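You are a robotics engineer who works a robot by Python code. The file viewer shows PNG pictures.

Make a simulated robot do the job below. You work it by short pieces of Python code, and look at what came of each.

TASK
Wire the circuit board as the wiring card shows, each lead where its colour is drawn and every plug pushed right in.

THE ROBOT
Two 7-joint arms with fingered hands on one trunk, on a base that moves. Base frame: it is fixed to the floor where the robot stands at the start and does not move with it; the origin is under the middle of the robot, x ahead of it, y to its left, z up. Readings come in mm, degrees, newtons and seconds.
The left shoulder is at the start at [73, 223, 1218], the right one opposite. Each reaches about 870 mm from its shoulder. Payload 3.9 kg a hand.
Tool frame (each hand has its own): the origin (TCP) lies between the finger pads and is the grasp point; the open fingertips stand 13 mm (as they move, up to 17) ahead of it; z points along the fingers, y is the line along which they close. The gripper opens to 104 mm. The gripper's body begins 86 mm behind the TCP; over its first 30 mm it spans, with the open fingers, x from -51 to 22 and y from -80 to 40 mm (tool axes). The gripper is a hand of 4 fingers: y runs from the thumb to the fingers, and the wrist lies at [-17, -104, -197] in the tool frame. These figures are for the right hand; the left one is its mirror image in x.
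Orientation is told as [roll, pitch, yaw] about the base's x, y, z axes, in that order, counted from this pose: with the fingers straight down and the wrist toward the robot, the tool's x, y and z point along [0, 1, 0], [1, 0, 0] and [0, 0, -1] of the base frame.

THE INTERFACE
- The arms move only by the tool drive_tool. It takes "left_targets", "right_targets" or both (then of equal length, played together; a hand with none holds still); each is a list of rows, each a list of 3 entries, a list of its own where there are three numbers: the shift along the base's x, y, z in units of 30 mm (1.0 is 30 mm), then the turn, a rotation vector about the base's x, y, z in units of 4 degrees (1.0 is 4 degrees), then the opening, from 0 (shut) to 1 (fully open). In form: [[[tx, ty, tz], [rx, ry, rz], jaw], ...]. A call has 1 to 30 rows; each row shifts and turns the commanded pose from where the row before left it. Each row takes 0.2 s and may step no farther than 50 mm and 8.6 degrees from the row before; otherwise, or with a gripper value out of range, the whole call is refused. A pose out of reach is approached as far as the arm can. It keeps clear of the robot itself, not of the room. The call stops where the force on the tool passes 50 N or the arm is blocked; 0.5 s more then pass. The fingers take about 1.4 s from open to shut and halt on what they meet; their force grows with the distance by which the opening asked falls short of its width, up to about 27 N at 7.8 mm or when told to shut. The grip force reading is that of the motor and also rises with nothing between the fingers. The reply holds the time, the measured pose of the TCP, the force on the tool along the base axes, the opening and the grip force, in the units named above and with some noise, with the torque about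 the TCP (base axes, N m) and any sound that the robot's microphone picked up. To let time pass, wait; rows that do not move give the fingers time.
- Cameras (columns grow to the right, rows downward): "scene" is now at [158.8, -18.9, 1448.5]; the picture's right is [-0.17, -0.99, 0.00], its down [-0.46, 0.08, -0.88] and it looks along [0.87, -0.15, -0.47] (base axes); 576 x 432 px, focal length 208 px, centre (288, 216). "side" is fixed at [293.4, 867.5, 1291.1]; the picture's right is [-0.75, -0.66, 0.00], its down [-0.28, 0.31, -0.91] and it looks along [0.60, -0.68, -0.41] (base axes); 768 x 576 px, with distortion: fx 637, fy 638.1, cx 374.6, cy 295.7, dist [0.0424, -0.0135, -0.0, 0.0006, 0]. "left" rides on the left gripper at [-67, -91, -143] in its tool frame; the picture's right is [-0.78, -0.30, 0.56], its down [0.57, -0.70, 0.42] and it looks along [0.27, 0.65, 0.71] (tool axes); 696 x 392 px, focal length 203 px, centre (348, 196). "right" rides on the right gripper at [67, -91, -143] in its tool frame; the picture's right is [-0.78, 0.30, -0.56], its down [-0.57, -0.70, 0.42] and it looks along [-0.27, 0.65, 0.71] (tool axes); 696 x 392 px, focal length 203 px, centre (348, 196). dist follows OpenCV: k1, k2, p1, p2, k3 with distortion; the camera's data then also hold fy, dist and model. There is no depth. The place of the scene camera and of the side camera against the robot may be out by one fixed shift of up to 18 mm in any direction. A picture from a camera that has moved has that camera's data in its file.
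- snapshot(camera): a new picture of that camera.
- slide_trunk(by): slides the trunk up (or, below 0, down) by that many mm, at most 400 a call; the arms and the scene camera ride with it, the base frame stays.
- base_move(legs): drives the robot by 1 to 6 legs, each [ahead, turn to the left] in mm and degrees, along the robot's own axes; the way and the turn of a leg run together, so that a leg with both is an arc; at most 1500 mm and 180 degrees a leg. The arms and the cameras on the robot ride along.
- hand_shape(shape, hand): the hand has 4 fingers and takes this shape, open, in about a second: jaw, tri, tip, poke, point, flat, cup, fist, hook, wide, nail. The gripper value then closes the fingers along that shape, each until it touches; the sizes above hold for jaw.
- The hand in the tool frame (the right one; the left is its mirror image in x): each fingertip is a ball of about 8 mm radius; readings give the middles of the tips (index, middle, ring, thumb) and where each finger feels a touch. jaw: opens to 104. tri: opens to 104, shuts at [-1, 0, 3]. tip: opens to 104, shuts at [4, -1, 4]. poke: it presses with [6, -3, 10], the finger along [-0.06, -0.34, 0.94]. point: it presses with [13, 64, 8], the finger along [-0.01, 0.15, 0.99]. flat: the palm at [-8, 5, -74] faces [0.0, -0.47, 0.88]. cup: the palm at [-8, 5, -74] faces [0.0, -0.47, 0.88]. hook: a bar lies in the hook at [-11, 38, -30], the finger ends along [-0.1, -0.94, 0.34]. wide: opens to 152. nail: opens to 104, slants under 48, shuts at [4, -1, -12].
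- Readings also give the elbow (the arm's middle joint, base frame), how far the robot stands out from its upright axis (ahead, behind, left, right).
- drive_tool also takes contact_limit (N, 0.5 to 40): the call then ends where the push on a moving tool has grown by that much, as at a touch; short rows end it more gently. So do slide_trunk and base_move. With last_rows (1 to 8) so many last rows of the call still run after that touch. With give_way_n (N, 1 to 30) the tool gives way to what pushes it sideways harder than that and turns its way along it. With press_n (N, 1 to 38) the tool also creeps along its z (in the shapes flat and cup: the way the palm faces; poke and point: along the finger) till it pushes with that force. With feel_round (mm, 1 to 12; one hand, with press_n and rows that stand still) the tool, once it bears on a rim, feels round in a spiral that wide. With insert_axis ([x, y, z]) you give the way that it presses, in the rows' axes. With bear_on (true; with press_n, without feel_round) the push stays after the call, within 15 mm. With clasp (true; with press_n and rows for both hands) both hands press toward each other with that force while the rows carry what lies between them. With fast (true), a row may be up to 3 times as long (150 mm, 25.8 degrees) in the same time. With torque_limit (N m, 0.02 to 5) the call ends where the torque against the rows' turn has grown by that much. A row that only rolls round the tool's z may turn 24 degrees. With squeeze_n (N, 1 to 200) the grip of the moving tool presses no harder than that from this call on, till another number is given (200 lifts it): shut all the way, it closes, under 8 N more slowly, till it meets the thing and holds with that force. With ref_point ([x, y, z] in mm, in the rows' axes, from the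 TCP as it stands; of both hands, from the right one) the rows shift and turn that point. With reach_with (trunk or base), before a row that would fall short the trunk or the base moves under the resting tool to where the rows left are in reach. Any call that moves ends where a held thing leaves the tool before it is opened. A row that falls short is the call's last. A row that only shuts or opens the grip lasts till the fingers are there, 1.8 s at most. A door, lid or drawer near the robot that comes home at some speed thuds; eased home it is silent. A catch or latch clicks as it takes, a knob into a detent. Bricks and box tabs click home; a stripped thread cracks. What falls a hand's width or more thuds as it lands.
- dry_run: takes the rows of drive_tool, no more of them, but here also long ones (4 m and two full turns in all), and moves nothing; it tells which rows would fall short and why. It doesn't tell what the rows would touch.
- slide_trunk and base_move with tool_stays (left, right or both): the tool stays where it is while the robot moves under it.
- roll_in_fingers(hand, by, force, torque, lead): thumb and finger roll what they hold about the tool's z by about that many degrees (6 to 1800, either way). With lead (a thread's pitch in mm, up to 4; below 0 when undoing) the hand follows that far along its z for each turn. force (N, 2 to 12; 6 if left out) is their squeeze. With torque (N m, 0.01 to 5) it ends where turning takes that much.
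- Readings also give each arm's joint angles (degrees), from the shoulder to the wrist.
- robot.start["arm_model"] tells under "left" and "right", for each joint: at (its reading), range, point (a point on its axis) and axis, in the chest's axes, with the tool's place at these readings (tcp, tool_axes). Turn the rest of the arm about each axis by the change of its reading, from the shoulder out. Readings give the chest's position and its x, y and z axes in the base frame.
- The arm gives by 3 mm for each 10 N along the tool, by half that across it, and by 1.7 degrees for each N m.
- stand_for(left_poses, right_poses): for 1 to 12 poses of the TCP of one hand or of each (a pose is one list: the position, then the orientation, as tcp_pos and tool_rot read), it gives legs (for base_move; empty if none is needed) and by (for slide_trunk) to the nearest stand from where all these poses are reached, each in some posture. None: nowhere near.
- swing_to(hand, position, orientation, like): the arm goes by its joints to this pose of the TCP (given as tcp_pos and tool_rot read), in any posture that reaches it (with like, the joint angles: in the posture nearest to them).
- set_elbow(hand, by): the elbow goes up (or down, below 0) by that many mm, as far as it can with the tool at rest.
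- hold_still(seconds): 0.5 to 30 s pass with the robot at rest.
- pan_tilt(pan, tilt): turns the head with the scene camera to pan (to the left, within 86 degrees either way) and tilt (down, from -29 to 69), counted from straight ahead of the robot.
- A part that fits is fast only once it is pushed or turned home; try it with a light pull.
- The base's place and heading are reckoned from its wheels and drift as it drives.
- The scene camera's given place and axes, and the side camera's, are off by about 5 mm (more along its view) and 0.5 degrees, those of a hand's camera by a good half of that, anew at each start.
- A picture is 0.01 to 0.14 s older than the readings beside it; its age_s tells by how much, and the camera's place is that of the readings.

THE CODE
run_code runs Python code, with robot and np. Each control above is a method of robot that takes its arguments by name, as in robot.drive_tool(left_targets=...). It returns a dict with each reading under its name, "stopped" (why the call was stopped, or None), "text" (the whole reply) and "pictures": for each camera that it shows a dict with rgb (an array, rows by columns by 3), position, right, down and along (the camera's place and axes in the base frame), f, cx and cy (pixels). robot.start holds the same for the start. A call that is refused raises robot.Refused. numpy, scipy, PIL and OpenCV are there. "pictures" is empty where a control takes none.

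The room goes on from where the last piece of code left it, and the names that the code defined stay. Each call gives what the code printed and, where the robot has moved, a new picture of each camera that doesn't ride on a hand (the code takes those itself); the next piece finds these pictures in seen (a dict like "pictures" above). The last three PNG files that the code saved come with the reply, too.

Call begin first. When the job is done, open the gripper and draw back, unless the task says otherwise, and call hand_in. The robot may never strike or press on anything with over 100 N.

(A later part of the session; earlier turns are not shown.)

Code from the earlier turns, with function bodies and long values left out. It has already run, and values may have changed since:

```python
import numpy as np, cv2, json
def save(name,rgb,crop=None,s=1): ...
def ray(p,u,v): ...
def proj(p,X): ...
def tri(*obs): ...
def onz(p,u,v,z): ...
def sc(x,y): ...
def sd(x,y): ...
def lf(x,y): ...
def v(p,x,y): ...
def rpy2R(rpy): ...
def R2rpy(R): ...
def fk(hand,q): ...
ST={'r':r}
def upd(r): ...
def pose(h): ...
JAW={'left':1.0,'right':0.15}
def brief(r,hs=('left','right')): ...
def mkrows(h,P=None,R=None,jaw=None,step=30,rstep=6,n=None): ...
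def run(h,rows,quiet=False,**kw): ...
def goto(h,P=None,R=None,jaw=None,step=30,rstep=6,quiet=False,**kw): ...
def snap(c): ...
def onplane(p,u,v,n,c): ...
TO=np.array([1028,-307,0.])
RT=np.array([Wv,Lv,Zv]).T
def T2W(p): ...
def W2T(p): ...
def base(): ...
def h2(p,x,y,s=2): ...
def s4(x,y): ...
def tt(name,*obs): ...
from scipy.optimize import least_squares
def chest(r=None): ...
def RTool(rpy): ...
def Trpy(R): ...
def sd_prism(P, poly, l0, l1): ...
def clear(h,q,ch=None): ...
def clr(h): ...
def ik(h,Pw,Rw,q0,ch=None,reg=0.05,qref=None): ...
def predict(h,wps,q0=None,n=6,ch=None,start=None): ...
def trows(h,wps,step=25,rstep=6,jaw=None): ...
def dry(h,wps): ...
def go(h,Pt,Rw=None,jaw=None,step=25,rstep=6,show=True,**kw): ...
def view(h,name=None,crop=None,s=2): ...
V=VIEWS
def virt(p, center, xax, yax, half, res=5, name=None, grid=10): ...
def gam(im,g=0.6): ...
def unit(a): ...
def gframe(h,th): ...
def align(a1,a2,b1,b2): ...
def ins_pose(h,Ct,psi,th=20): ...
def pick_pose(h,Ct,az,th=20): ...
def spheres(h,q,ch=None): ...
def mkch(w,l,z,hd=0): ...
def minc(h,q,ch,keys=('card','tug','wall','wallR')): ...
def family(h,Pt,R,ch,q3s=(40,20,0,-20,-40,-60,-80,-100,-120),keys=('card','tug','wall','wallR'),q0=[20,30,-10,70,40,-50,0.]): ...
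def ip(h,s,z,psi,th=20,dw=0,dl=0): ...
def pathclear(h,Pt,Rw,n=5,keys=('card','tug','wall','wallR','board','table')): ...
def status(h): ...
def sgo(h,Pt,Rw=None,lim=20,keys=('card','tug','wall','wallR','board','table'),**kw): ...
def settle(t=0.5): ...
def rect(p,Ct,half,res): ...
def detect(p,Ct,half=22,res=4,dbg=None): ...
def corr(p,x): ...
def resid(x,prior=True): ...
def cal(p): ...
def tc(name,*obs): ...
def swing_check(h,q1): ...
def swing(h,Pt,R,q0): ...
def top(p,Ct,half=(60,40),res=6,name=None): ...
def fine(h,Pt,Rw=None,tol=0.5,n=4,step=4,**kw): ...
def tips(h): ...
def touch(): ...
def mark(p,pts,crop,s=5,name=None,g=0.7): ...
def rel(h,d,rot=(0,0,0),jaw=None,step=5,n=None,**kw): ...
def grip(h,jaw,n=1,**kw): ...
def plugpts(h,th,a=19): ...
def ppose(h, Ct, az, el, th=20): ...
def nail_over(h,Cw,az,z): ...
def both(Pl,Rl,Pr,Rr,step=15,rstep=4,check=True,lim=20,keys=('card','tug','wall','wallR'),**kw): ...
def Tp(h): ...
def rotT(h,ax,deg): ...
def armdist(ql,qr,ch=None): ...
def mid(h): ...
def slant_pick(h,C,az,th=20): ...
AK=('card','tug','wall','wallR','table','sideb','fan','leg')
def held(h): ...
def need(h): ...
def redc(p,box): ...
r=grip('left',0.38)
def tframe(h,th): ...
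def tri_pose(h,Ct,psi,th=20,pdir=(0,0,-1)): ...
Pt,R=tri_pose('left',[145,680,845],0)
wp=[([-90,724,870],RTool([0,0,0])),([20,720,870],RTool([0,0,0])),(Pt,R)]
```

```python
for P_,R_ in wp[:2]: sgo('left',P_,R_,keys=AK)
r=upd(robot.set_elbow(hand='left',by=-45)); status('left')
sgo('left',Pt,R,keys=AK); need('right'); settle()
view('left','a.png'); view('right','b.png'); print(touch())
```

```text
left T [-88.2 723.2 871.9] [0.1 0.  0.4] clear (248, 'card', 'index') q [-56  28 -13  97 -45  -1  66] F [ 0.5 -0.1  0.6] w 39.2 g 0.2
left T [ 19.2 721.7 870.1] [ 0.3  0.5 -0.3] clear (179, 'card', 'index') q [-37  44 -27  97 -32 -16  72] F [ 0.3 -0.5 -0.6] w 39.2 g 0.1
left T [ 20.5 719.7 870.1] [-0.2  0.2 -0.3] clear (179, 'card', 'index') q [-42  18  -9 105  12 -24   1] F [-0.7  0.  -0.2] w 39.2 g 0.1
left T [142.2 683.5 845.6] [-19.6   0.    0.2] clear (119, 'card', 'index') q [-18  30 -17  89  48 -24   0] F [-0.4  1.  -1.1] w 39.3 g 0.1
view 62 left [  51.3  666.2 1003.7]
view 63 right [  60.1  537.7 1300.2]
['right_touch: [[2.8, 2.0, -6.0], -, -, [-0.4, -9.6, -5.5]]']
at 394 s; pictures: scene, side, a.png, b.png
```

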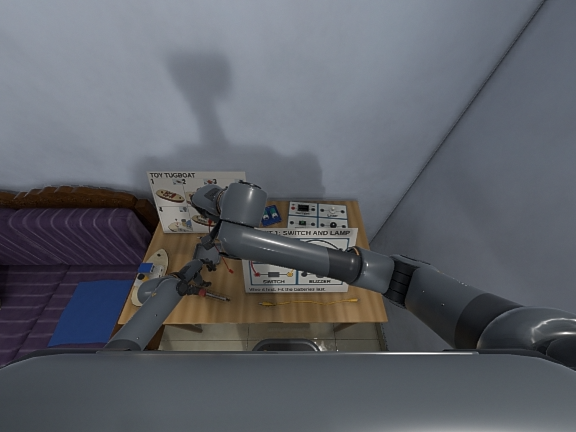

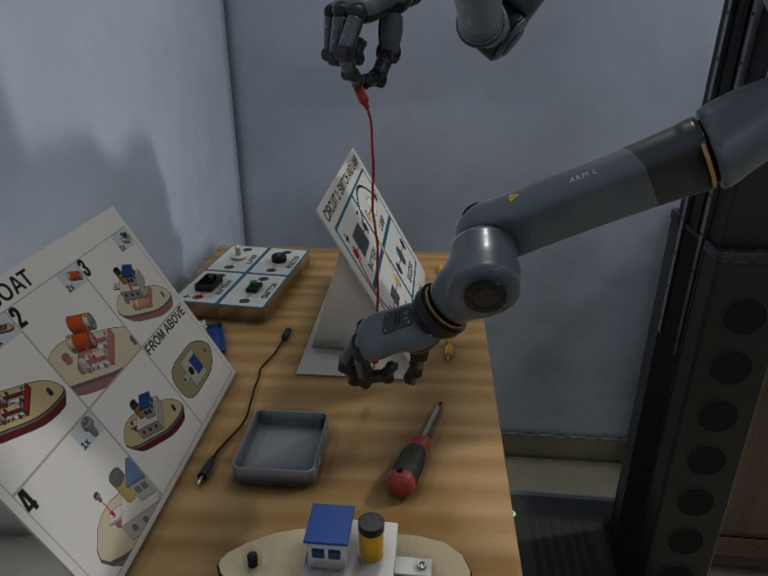

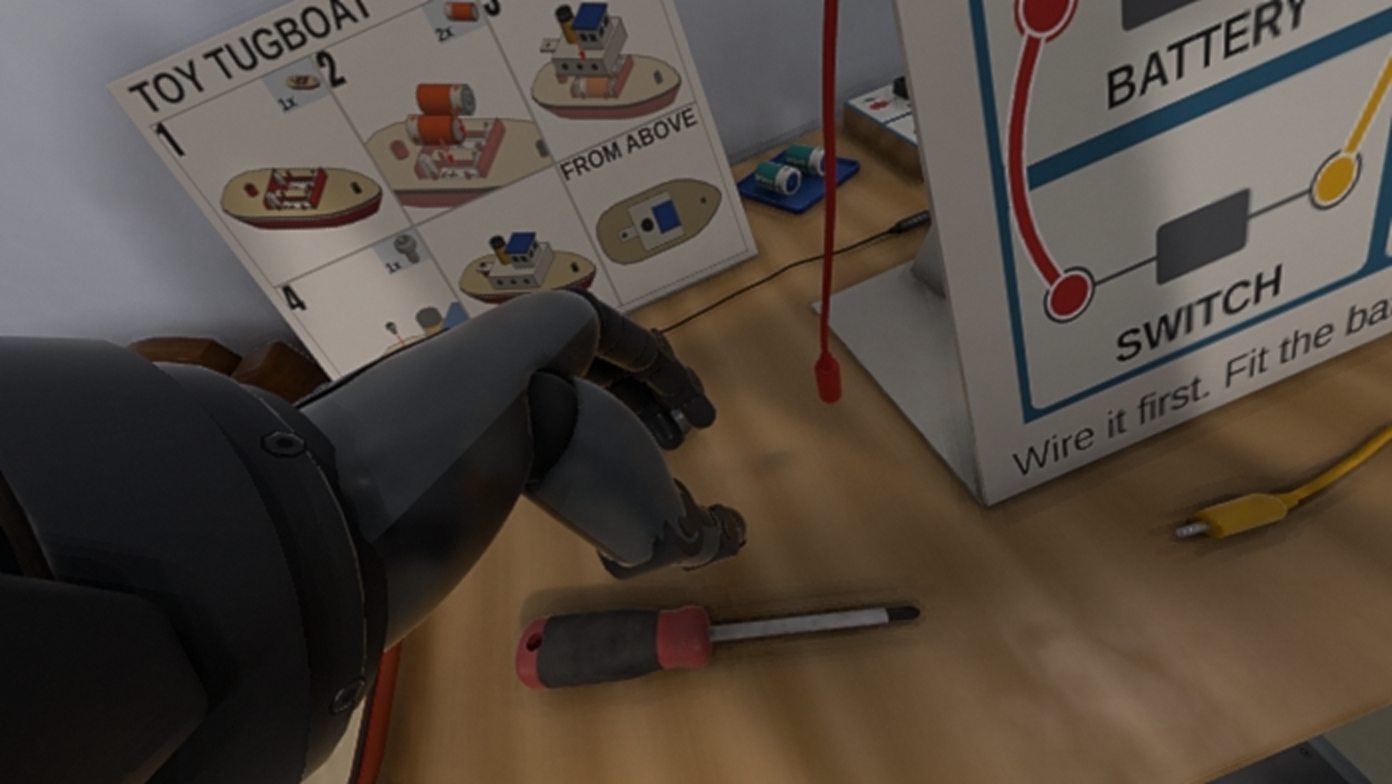

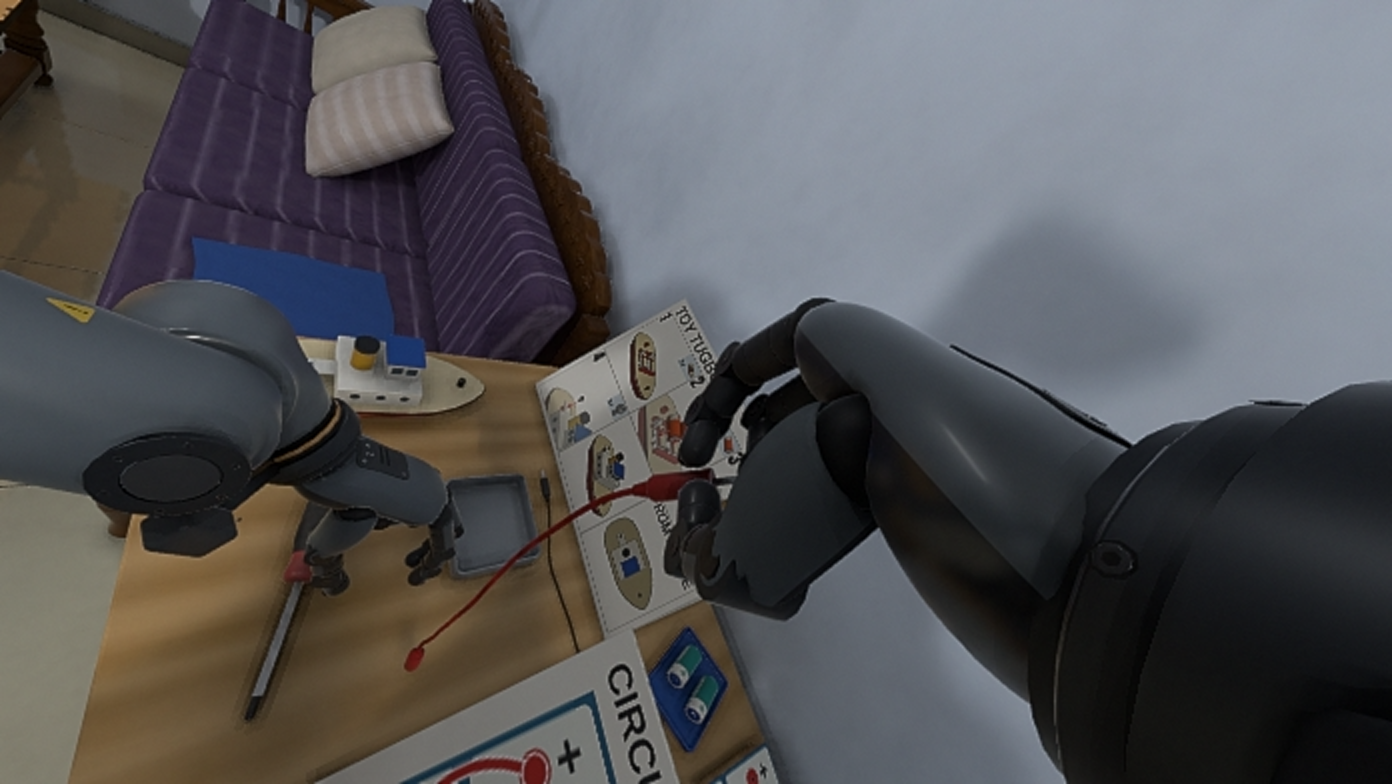

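```python
from scipy.ndimage import map_coordinates as mc
from scipy.optimize import minimize
def colmap(p,col):
    a=p['rgb'].astype(float)+3
    if col=='red': return np.clip((a[...,0]/a[...,1]-1.55)/0.9,0,1)
    if col=='yellow': return np.clip((np.minimum(a[...,0],a[...,1]*1.3)/a[...,2]-2.3)/1.2,0,1)
def plug_outline(p,C,u,parts=('body','relief','pin')):
    # C: body centre (table frame), u: unit toward pin
    u=unit(u); e1=unit(np.cross(u,[1,0.1,0.2])); e2=np.cross(u,e1); a=np.linspace(0,2*np.pi,24,endpoint=False)
    ring=lambda t,r: np.array(C)+u*t+r*(np.outer(np.cos(a),e1)+np.outer(np.sin(a),e2))
    seg={'body':((14,6),(-14,6)),'relief':((-14,4.2),(-23,2.6)),'pin':((14,2),(27.5,1.8))}
    out=[]
    for k in parts:
        P=np.vstack([ring(*seg[k][0]),ring(*seg[k][1])]); uv=np.array([proj(p,T2W(X)) for X in P]).astype('f4'); out.append(cv2.convexHull(uv)[:,0])
    return out
def overlay(p,C,u,half=22,s=10,g=0.7,extra=()):
    c=proj(p,T2W(C)); x0=int(round(c[0]))-half; y0=int(round(c[1]))-half
    pad=np.pad(p['rgb'],((60,60),(60,60),(0,0))); im=cv2.resize(gam(pad[y0+60:y0+60+2*half,x0+60:x0+60+2*half],g),None,fx=s,fy=s,interpolation=cv2.INTER_CUBIC)
    for hl in plug_outline(p,C,u): cv2.polylines(im,[np.round((hl-[x0,y0]+.5)*s).astype(np.int32)],True,(0,255,0),1)
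    for X in extra:
        q=(proj(p,T2W(X))-[x0,y0]+.5)*s; cv2.circle(im,(int(q[0]),int(q[1])),3,(0,255,255),-1)
    return im
def blob(p,col,near,half=16,k=4):
    m=colmap(p,col); x0,y0=int(near[0])-half,int(near[1])-half; w=cv2.resize(m[y0:y0+2*half,x0:x0+2*half].astype('f4'),None,fx=4,fy=4,interpolation=cv2.INTER_LINEAR)
    b=cv2.morphologyEx((w>0.5).astype('u1'),cv2.MORPH_OPEN,cv2.getStructuringElement(cv2.MORPH_ELLIPSE,(4*k+1,4*k+1))); yy,xx=np.nonzero(b)
    return np.array([x0+(xx.mean()+.5)/4-.5,y0+(yy.mean()+.5)/4-.5])
bl=blob(V[62],'red',(414,191),k=8); br=blob(V[63],'red',(207,330),k=5); print(bl,br)
tt('centre',(cal(V[62]),*bl),(cal(V[63]),*br))
Ds=snap('side')
for n,X,uv in [('ytip',[58.5,494,766],(447.5,360)),('sdtip',[69.5,614,765],(440.5,402)),('card',[100,557,762],(420.5,379.5))]: print(n,proj(Ds,T2W(X)).round(1),uv)
for z in (830,840,850): 
    X=W2T(onz(cal(V[62]),*bl,z)); print(X,proj(Ds,T2W(X)).round(1))
```

```text
[413.74239019 188.98982147] [206.84747919 328.84979186]
centre [162.8 607.5 839.2] [0.6, 0.6]
ytip [456.2 366.7] (447.5, 360)
sdtip [450.8 410.3] (440.5, 402)
card [429.6 389.1] (420.5, 379.5)
[168.7 603.8 830. ] [382.2 363.9]
[161.6 607.4 840. ] [387.1 359.2]
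[154.6 611.1 850. ] [392.  354.5]
at 394 s; pictures: none, as the robot has not moved
```

```python
def fitplug(views,col,C0,u0,fixu=False,masks=None):
    data=[]
    for j,p in enumerate(views):
        c=proj(p,T2W(C0)); z=(T2W(C0)-p['position'])@p['along']; half=int(30*p['f']/z*1.2)+4
        x0,y0=int(c[0])-half,int(c[1])-half; m=np.pad(colmap(p,col),80)[y0+80:y0+80+2*half,x0+80:x0+80+2*half]; data.append((p,x0,y0,m))
    u0=unit(u0); e1=unit(np.cross(u0,[1,0.1,0.2])); e2=np.cross(u0,e1)
    def pars(x): return np.array(C0)+x[:3],unit(u0+np.radians(3)*(x[3]*e1+x[4]*e2))
    def res(x):
        C,u=pars(x); out=[]
        for p,x0,y0,m in data:
            S=8; im=np.zeros((m.shape[0]*S,m.shape[1]*S),'u1')
            for hl in plug_outline(p,C,u,('body','relief')): cv2.fillConvexPoly(im,np.round(((hl-[x0,y0]+.5)*S-.5)*16).astype(np.int32),255,cv2.LINE_AA,4)
            im=cv2.GaussianBlur(cv2.resize(im.astype('f4')/255,m.shape[::-1],interpolation=cv2.INTER_AREA),(0,0),0.7); out.append((im-m).ravel())
        return np.concatenate(out+[0.05*x[3:]])
    def jac(x):
        return np.array([(res(x+d)-res(x-d))/0.5 for d in np.eye(5)*0.25]).T
    s=least_squares(res,np.zeros(5),jac=jac,max_nfev=15); C,u=pars(s.x); return C.round(2),u.round(3)
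vs=[cal(V[62]),cal(V[63])]
C,u=fitplug(vs,'red',[162.5,607.3,839.5],[0,0,-1]); print(C,u)
save('a.png',np.hstack([overlay(p,C,u,30,8,extra=[C-u*t for t in (40,60,80,100)]) for p in vs]))
```

```text
[163.41 606.79 836.89] [ 0.138 -0.1   -0.985]
at 394 s; pictures: a.png
```

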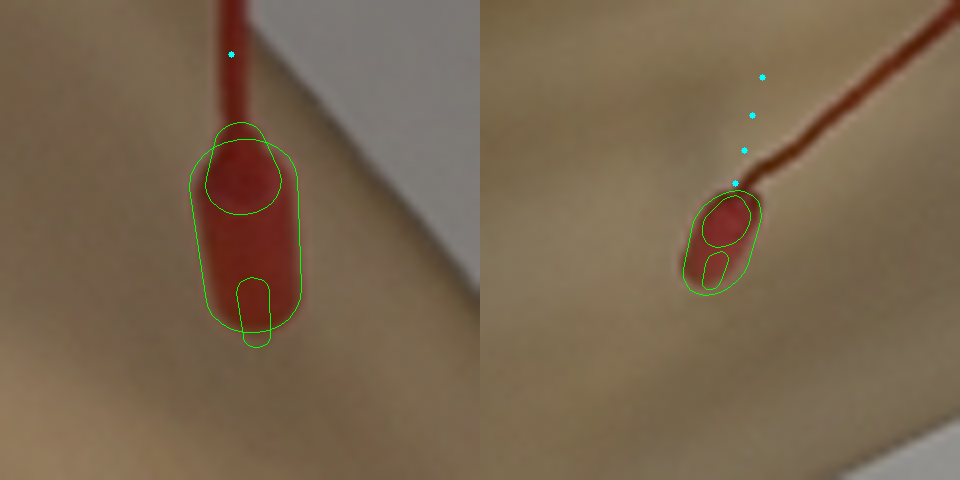

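```python
G=np.array([162.6,607.3,842]); ud=unit([0.1,-0.06,-0.99])
sgo('left',*tri_pose('left',G+[0,45,0],0,20,ud),step=10,keys=AK)
Pt,R=tri_pose('left',G,0,20,ud); go('left',Pt,R,step=5,show=False); fine('left',Pt,R,tol=0.7,n=2); settle(); status('left'); need('right')
p=view('left'); P_,R_=pose('left'); c,n,pp=tframe('left',20); print(W2T(P_+R_@c))
a=overlay(cal(p),W2T(P_+R_@(c+4*pp)),RT.T@R_@pp,40,8); p2=view('right'); b=overlay(cal(p2),W2T(P_+R_@(c+4*pp)),RT.T@R_@pp,40,8); save('a.png',np.hstack([a,b]))
```

```text
left T [161.8 651.5 846.1] [-23.5  -5.8   0.4] clear (90, 'card', 'index') q [-16  30 -21  86  57 -16  -6] F [ 0.4 -0.  -0.1] w 39.3 g 0.2
left T [160.4 607.3 845.9] [-23.6  -5.9   0.5] clear (46, 'card', 'index') q [-18  22 -19  88  44 -19  -2] F [ 0.  -0.2 -0.1] w 39.3 g 0.1
view 64 left [ 53.1 602.  993.1]
[162.3 606.6 842.4]
view 65 right [  59.7  537.5 1300.3]
at 399 s; pictures: scene, side, a.png
```

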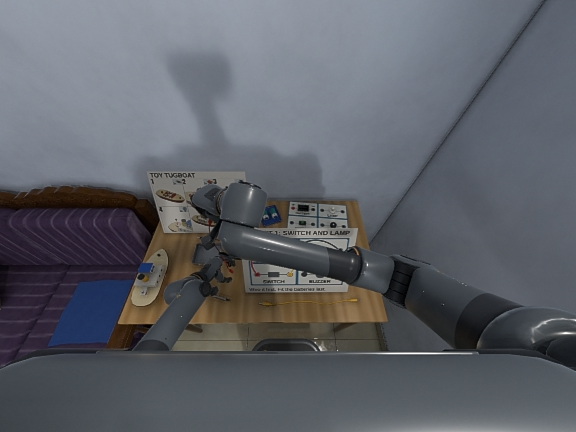

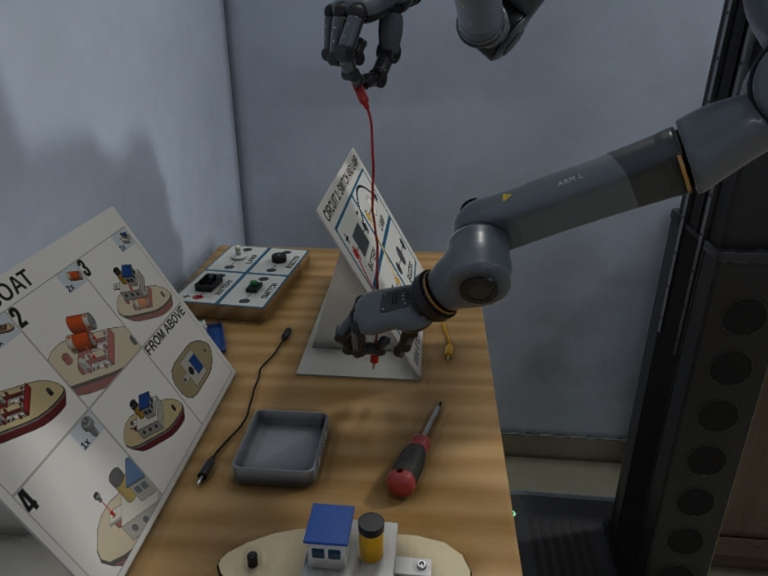

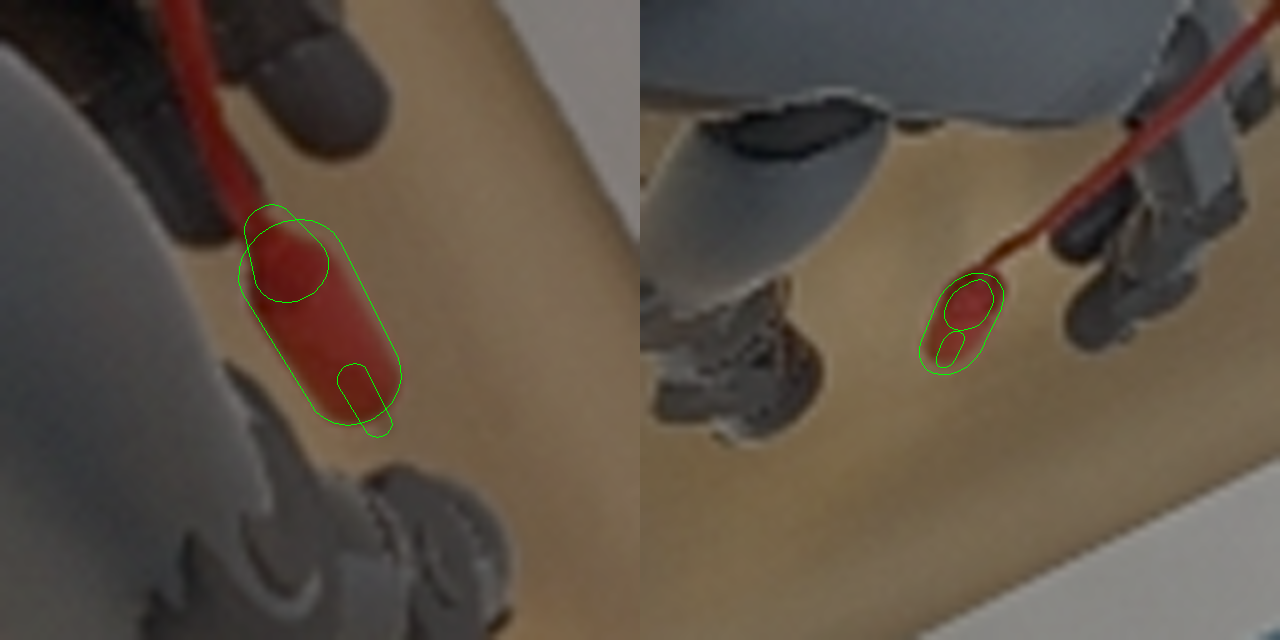

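```python
def ftips(h): return ST['r'][h+'_fingertips']
r=grip('left',0,squeeze_n=6); settle(); status('left'); print(touch(),ftips('left'))
def showgrip(h,th=20,other=True,name='a.png'):
    P_,R_=pose(h); c,n,pp=tframe(h,th); ims=[overlay(cal(view(k)),W2T(P_+R_@(c+4*pp)),RT.T@R_@pp,40,8) for k in ([h,'right' if h=='left' else 'left'] if other else [h])]
    if name: save(name,np.hstack(ims))
    return ims
showgrip('left')
```

```text
left T [160.5 607.4 845.9] [-23.6  -5.9   0.4] clear (46, 'card', 'index') q [-18  22 -19  88  44 -19  -2] F [ 0.1  0.  -0.1] w 4.3 g 6.3
['left_touch: [[-3.9, 6.3, 2.2], [6.6, 5.9, 4.0], -, [0.3, -2.9, 2.5]]', 'right_touch: [[3.1, 1.8, -4.1], -, -, [-1.1, -8.3, -4.8]]'] [[-7.8, 10.1, 4.3], [11.2, 10.4, 3.3], [30.0, -6.7, -61.2], [0.6, -8.8, 2.8]]
view 66 left [ 53.2 602.1 993.1]
view 67 right [  59.7  537.5 1300.3]
at 402 s; pictures: scene, side, a.png
```

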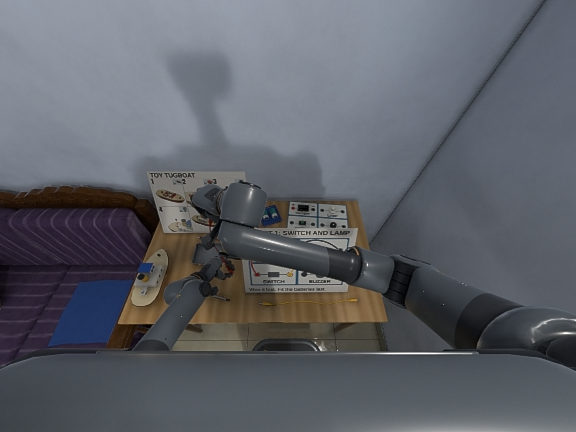

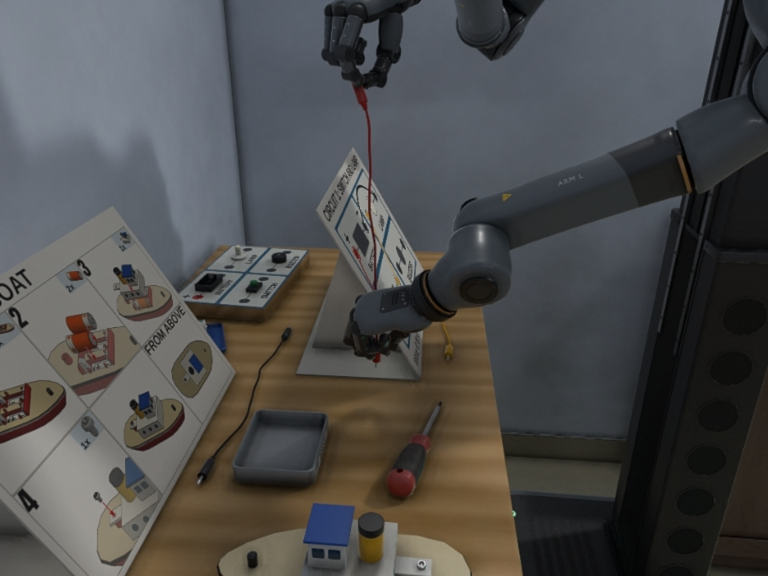

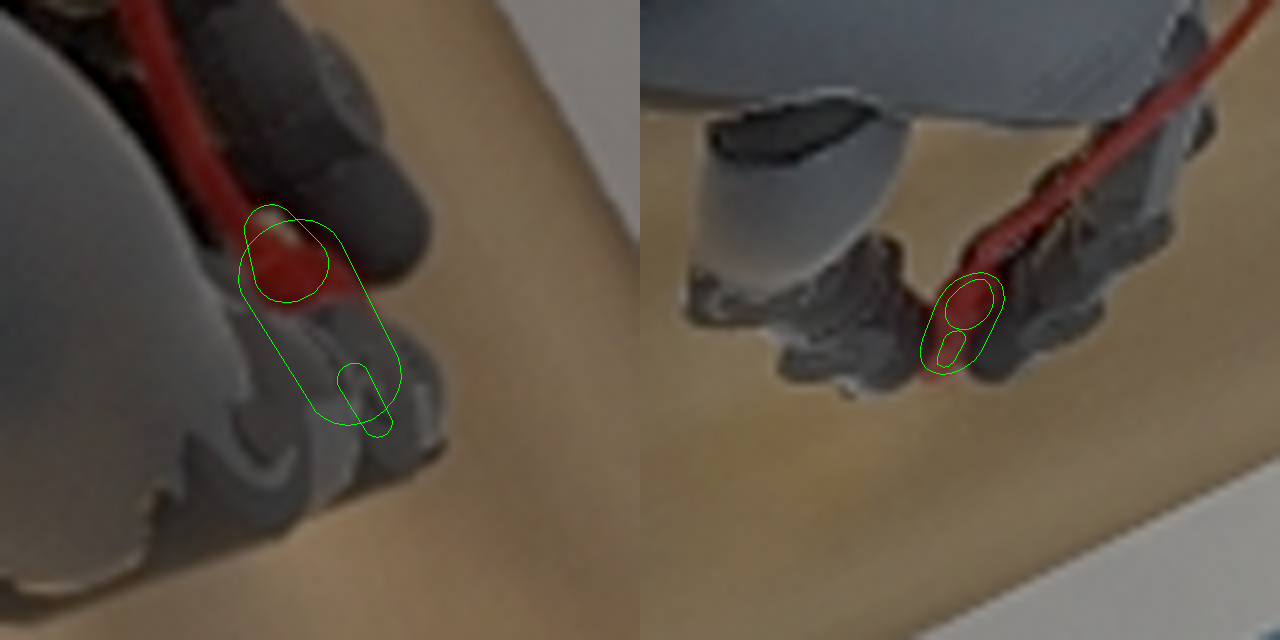

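```python
for sq in (9,13,18):
    r=grip('left',0,n=4,squeeze_n=sq); print(sq,r['left_width'],r['left_finger_force'],touch(),ftips('left'))
    if not held('left'): break
_=showgrip('left')
```

```text
9 3.7 9.0 ['left_touch: [[-2.8, 6.9, 2.4], [6.6, 5.8, 5.5], -, [-0.1, -2.8, 3.4]]', 'right_touch: [[4.2, 2.4, -4.6], -, -, [-0.8, -7.7, -4.9]]'] [[-8.2, 8.5, 4.3], [11.2, 10.4, 3.3], [29.2, -4.4, -64.1], [-1.2, -8.9, 2.8]]
13 3.9 13.2 ['left_touch: [[-4.2, 5.1, 2.1], [6.9, 6.3, 5.2], -, [-0.3, -2.3, 3.8]]', 'right_touch: [[3.2, 2.4, -4.5], -, -, [-1.2, -7.7, -4.8]]'] [[-8.4, 8.9, 3.7], [11.2, 10.4, 3.3], [29.2, -4.4, -64.1], [-0.6, -8.9, 1.8]]
18 3.2 18.2 ['left_touch: [[-2.9, 5.7, 3.7], [6.7, 8.2, 4.5], -, [0.3, 0.3, 3.0]]', 'right_touch: [[3.0, 1.9, -5.4], -, -, [-0.9, -8.6, -4.7]]'] [[-6.4, 6.6, 3.2], [11.2, 10.4, 3.3], [29.2, -4.4, -64.1], [-0.6, -6.1, 2.2]]
view 68 left [ 53.2 602.1 993.1]
view 69 right [  59.7  537.5 1300.3]
at 405 s; pictures: scene, side, a.png
```

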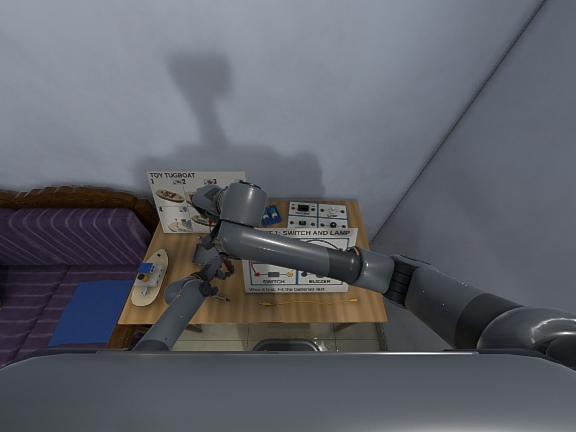

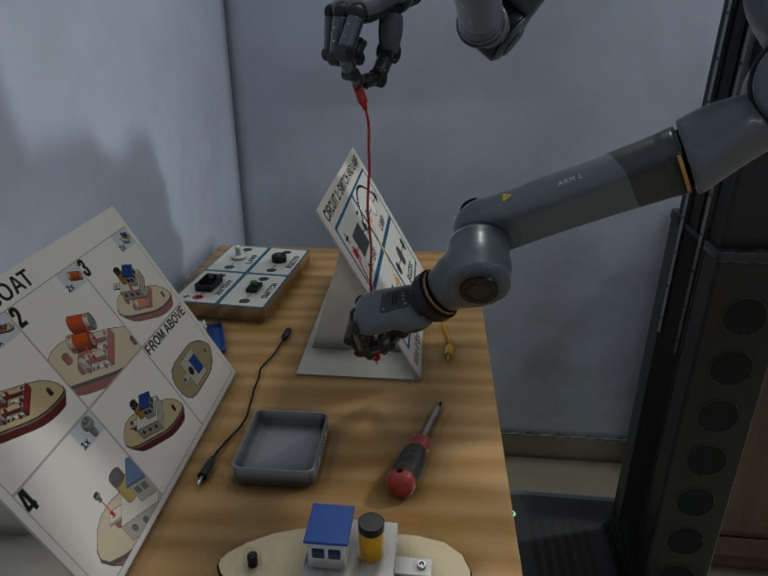

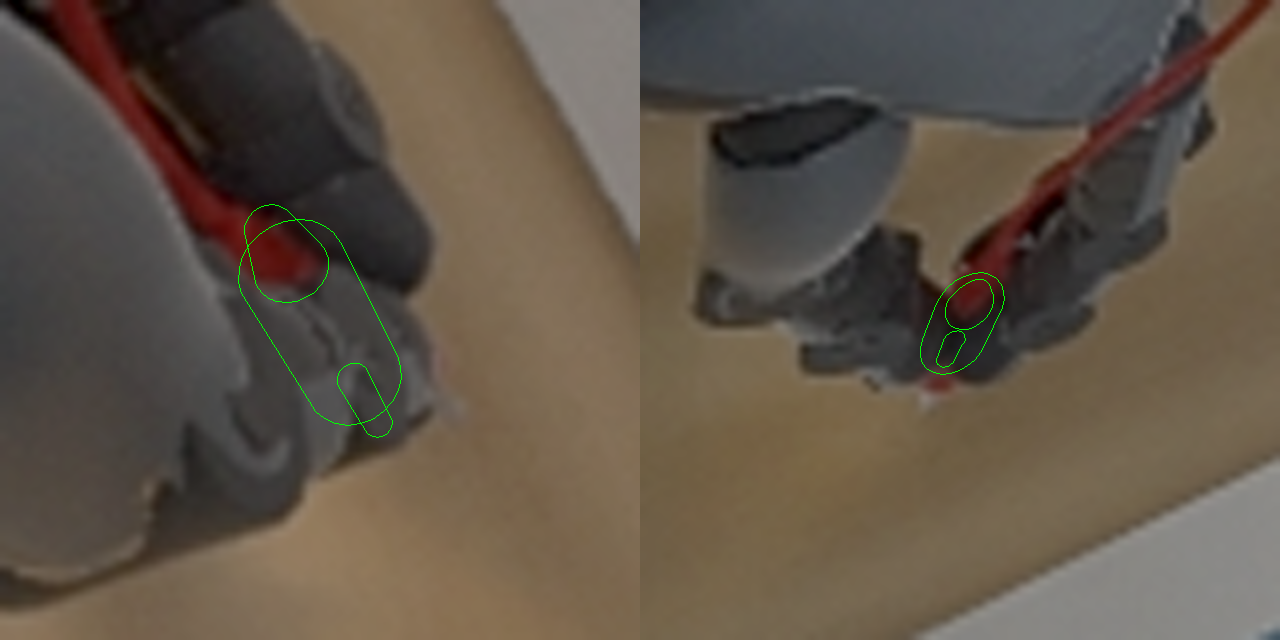

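```python
P_,R_=pose('left'); c,n,pp=tframe('left',20); Cc=W2T(P_+R_@(c+4*pp))
def unov(p,C,x,y,half=40,s=8):
    c=proj(p,T2W(C)); return (p,int(round(c[0]))-half+(x+.5)/s-.5,int(round(c[1]))-half+(y+.5)/s-.5)
def intool(h,Xt):
    P,R=pose(h); return (R.T@(T2W(Xt)-P)).round(1)
X=tt('tip',unov(cal(V[68]),Cc,462,422),unov(cal(V[69]),Cc,928-640,406)); print(intool('left',X))
X=tt('relief',unov(cal(V[68]),Cc,205,212),unov(cal(V[69]),Cc,990-640,258)); print(intool('left',X))
save('a.png',gam(seen['side']['rgb']),(330,300,430,390),10)
```

```text
tip [161.5 595.4 811.5] [0.9, 0.9]
[ 2.8 -2.6 36.2]
relief [163.1 613.2 863.6] [0.2, 0.2]
[ -1.6   4.5 -18.2]
at 405 s; pictures: a.png
```

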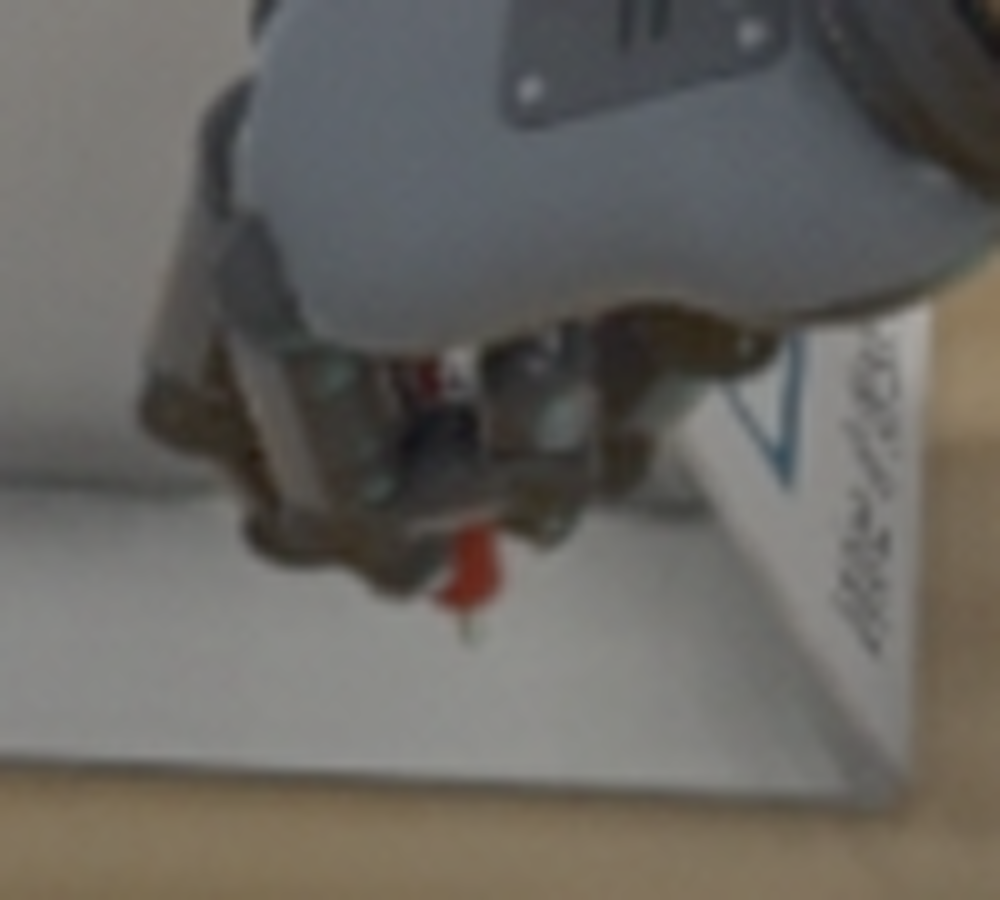

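```python
r=grip('left',0,n=2,squeeze_n=13); print(r['left_finger_force'],touch())
Lw=[([170,690,1000],RTool([-5,0,-15])),([220,660,1230],RTool([0,-20,-30])),([260,570,1370],RTool([0,-40,-40]))]
Rw_=[([190,490,1150],RTool([0,-15,40])),([200,450,1125],RTool([0,-10,40])),([210,440,1115],RTool([0,-10,40]))]
predict('left',Lw); predict('right',Rw_); dry('left',Lw)
```

```text
13.8 ['left_touch: [[-3.7, 6.0, 2.7], [7.4, 7.6, 3.9], -, [-0.3, -0.1, 3.3]]', 'right_touch: [[2.6, 2.5, -4.5], -, -, [-0.8, -8.4, -4.5]]']
-> [170, 690, 1000] err 0.0 q [-22.  38. -10. 117.  34. -48.   3.] {'card': (56, 'index')}
-> [220, 660, 1230] err 0.0 q [-21.  49.   9. 139.  57. -51.  -4.] {}
-> [260, 570, 1370] err 0.0 q [ -4.  48.   8. 142.  65. -46.  -2.] {}
-> [190, 490, 1150] err 0.0 q [ 21.  24. -63. 119.  -1. -62.  41.] {}
-> [200, 450, 1125] err 0.0 q [ 21.  30. -60. 120.   6. -62.  38.] {}
-> [210, 440, 1115] err 0.0 q [ 21.  31. -60. 118.   7. -59.  37.] {}
every row is in reach
at 405 s; pictures: scene, side
```

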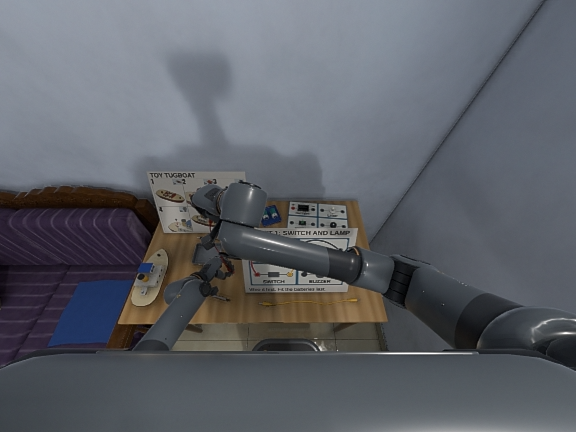

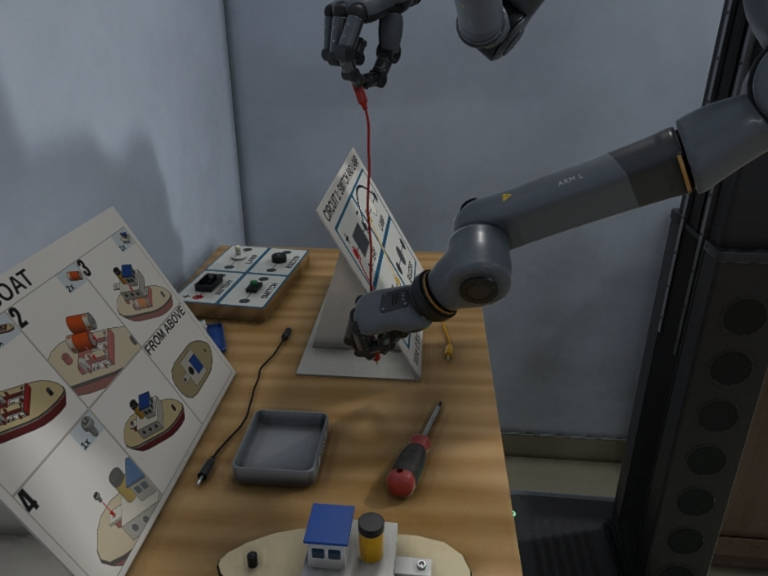

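```python
r=rel('left',[0,15,60],step=10); need('left')
Lw=[([170,690,1000],RTool([-5,0,-15])),([270,660,1230],RTool([0,-20,-30])),([330,570,1370],RTool([0,-40,-40]))]
Rw_=[([200,490,1160],RTool([0,-15,40])),([230,450,1130],RTool([0,-10,40])),([270,440,1125],RTool([0,-10,40]))]
for (Pl,Rl),(Pr,Rr) in zip(Lw,Rw_):
    r=both(Pl,Rl,Pr,Rr); need('left'); print(armdist(r['left_joint angles'],r['right_joint angles']),touch())
settle(); view('left','a.png'); view('right','b.png')
```

```text
left T [168.4 690.3 999.8] [ -4.7   0.  -14.8] clear (117, 'card', 'index') q [-23  37 -10 118  33 -48   3] F [-0.2 -0.1 -0.2] w 1.2 g 12.9
right T [ 202.5  491.4 1160.6] [ -0.3 -15.2  39.9] clear (156, 'card', 'thumb') q [ 24  24 -62 119   1 -63  40] F [ 0.3  0.6 -0.2] w 3.5 g 3.0
(183, 'index', 'index') ['left_touch: [[-3.9, 5.9, 3.4], [6.5, 8.1, 4.2], -, [0.1, -0.1, 2.7]]', 'right_touch: [[2.9, 2.0, -5.6], -, -, [-1.4, -8.2, -4.9]]']
left T [ 269.2  657.9 1231.2] [ -0.2 -20.3 -30.2] clear (236, 'card', 'thumb') q [-10  50   3 131  57 -52  -3] F [0.4 0.8 0.1] w 1.1 g 12.8
right T [ 229.1  449.3 1130.7] [ -0.2 -10.1  39.8] clear (119, 'card', 'thumb') q [ 24  29 -58 116  10 -60  36] F [-0.   0.3 -0.4] w 3.6 g 2.9
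(166, 'index', 'index') ['left_touch: [[-3.5, 7.0, 3.5], [5.8, 7.8, 4.0], -, [0.6, -0.1, 3.3]]', 'right_touch: [[3.2, 1.4, -5.2], -, -, [-0.9, -7.8, -4.3]]']
STOP stopped in row 5 (right hand): the held thing left the tool; the commanded pose is now the measured one
left T [ 285.1  639.5 1261.6] [ -0.4 -24.4 -32.4] clear (254, 'card', 'thumb') q [ -5  49   3 131  60 -52  -4] F [ 0.1 -0.4 -0.9] w 1.1 g 12.6
right T [ 239.   448.7 1128.2] [ -0.3 -10.2  39.9] clear (114, 'card', 'thumb') q [ 25  29 -58 115  11 -59  35] F [-0.5  0.4 -1.5] w 0.2 g 2.4
(167, 'index', 'index') ['left_touch: [[-2.9, 6.1, 2.5], [6.9, 8.0, 3.3], -, [0.6, -0.1, 3.2]]']
view 70 left [ 130.1  659.1 1354.9]
view 71 right [ 108.1  425.6 1254.2]
at 416 s; pictures: scene, side, a.png, b.png
```

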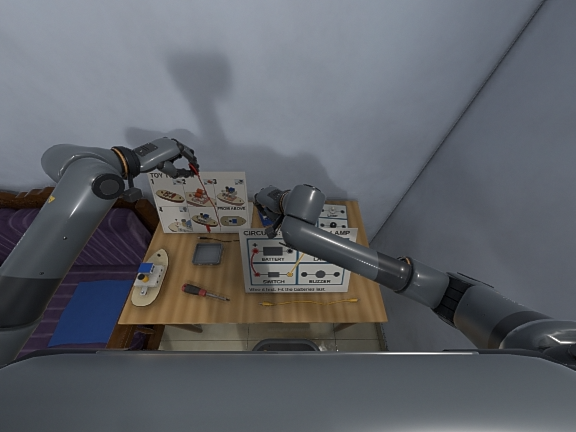

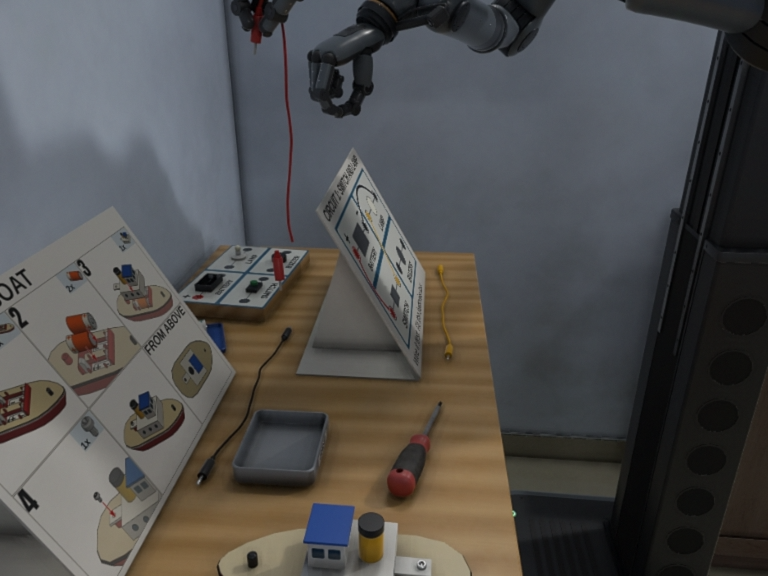

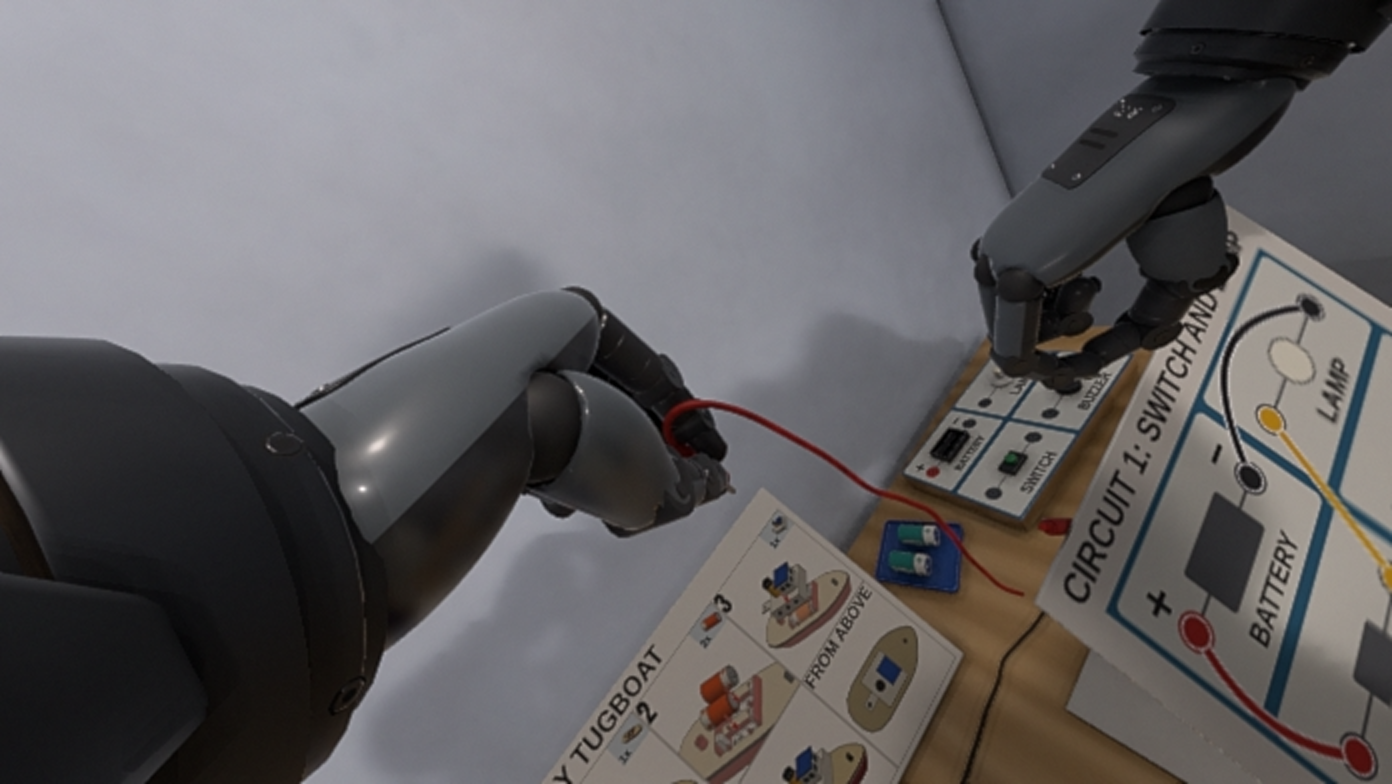

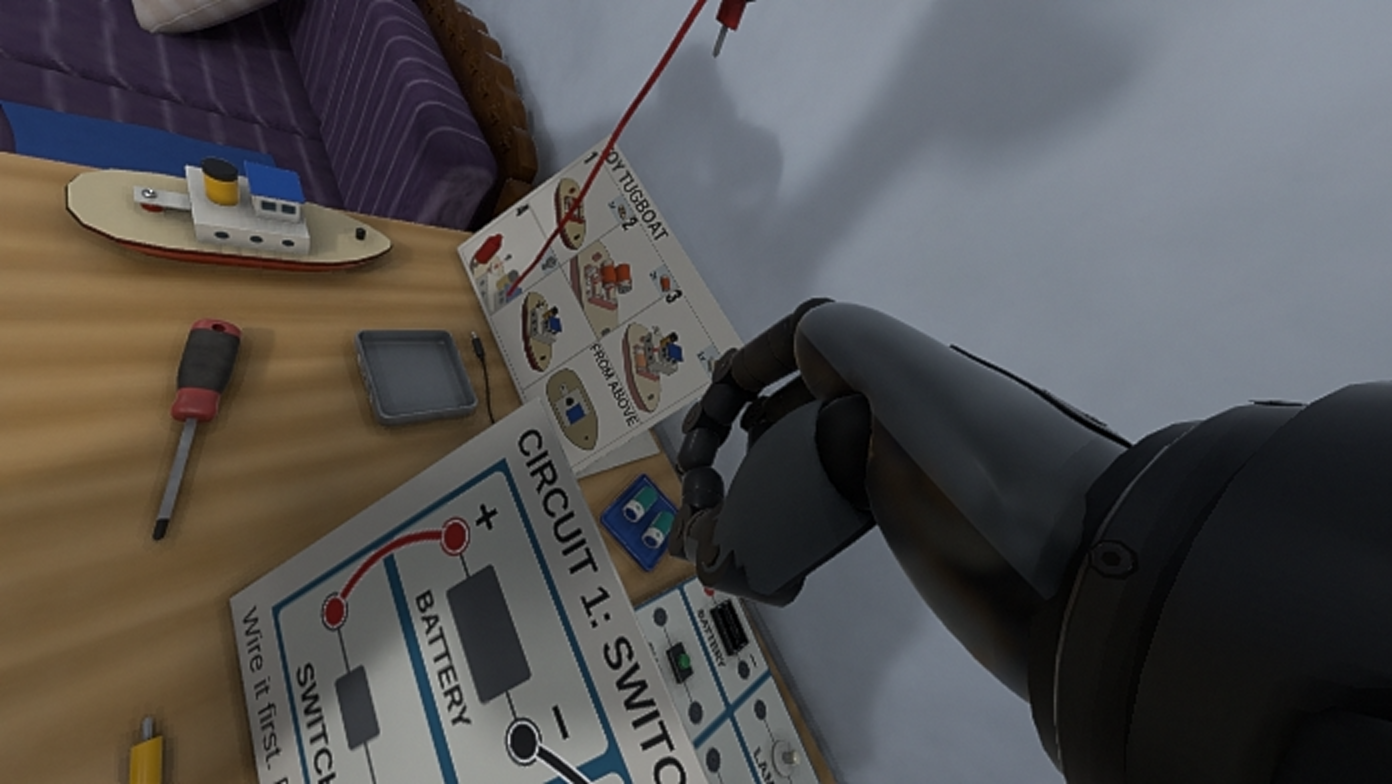

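```python
settle(5); need('left'); print(touch()); view('left','a.png'); view('right','b.png')
```

```text
['left_touch: [[-2.6, 5.6, 3.1], [7.1, 7.9, 4.0], -, [0.1, -1.1, 2.5]]']
view 72 left [ 130.3  659.  1354.9]
view 73 right [ 108.1  425.5 1254.2]
at 425 s; pictures: scene, side, a.png, b.png
```

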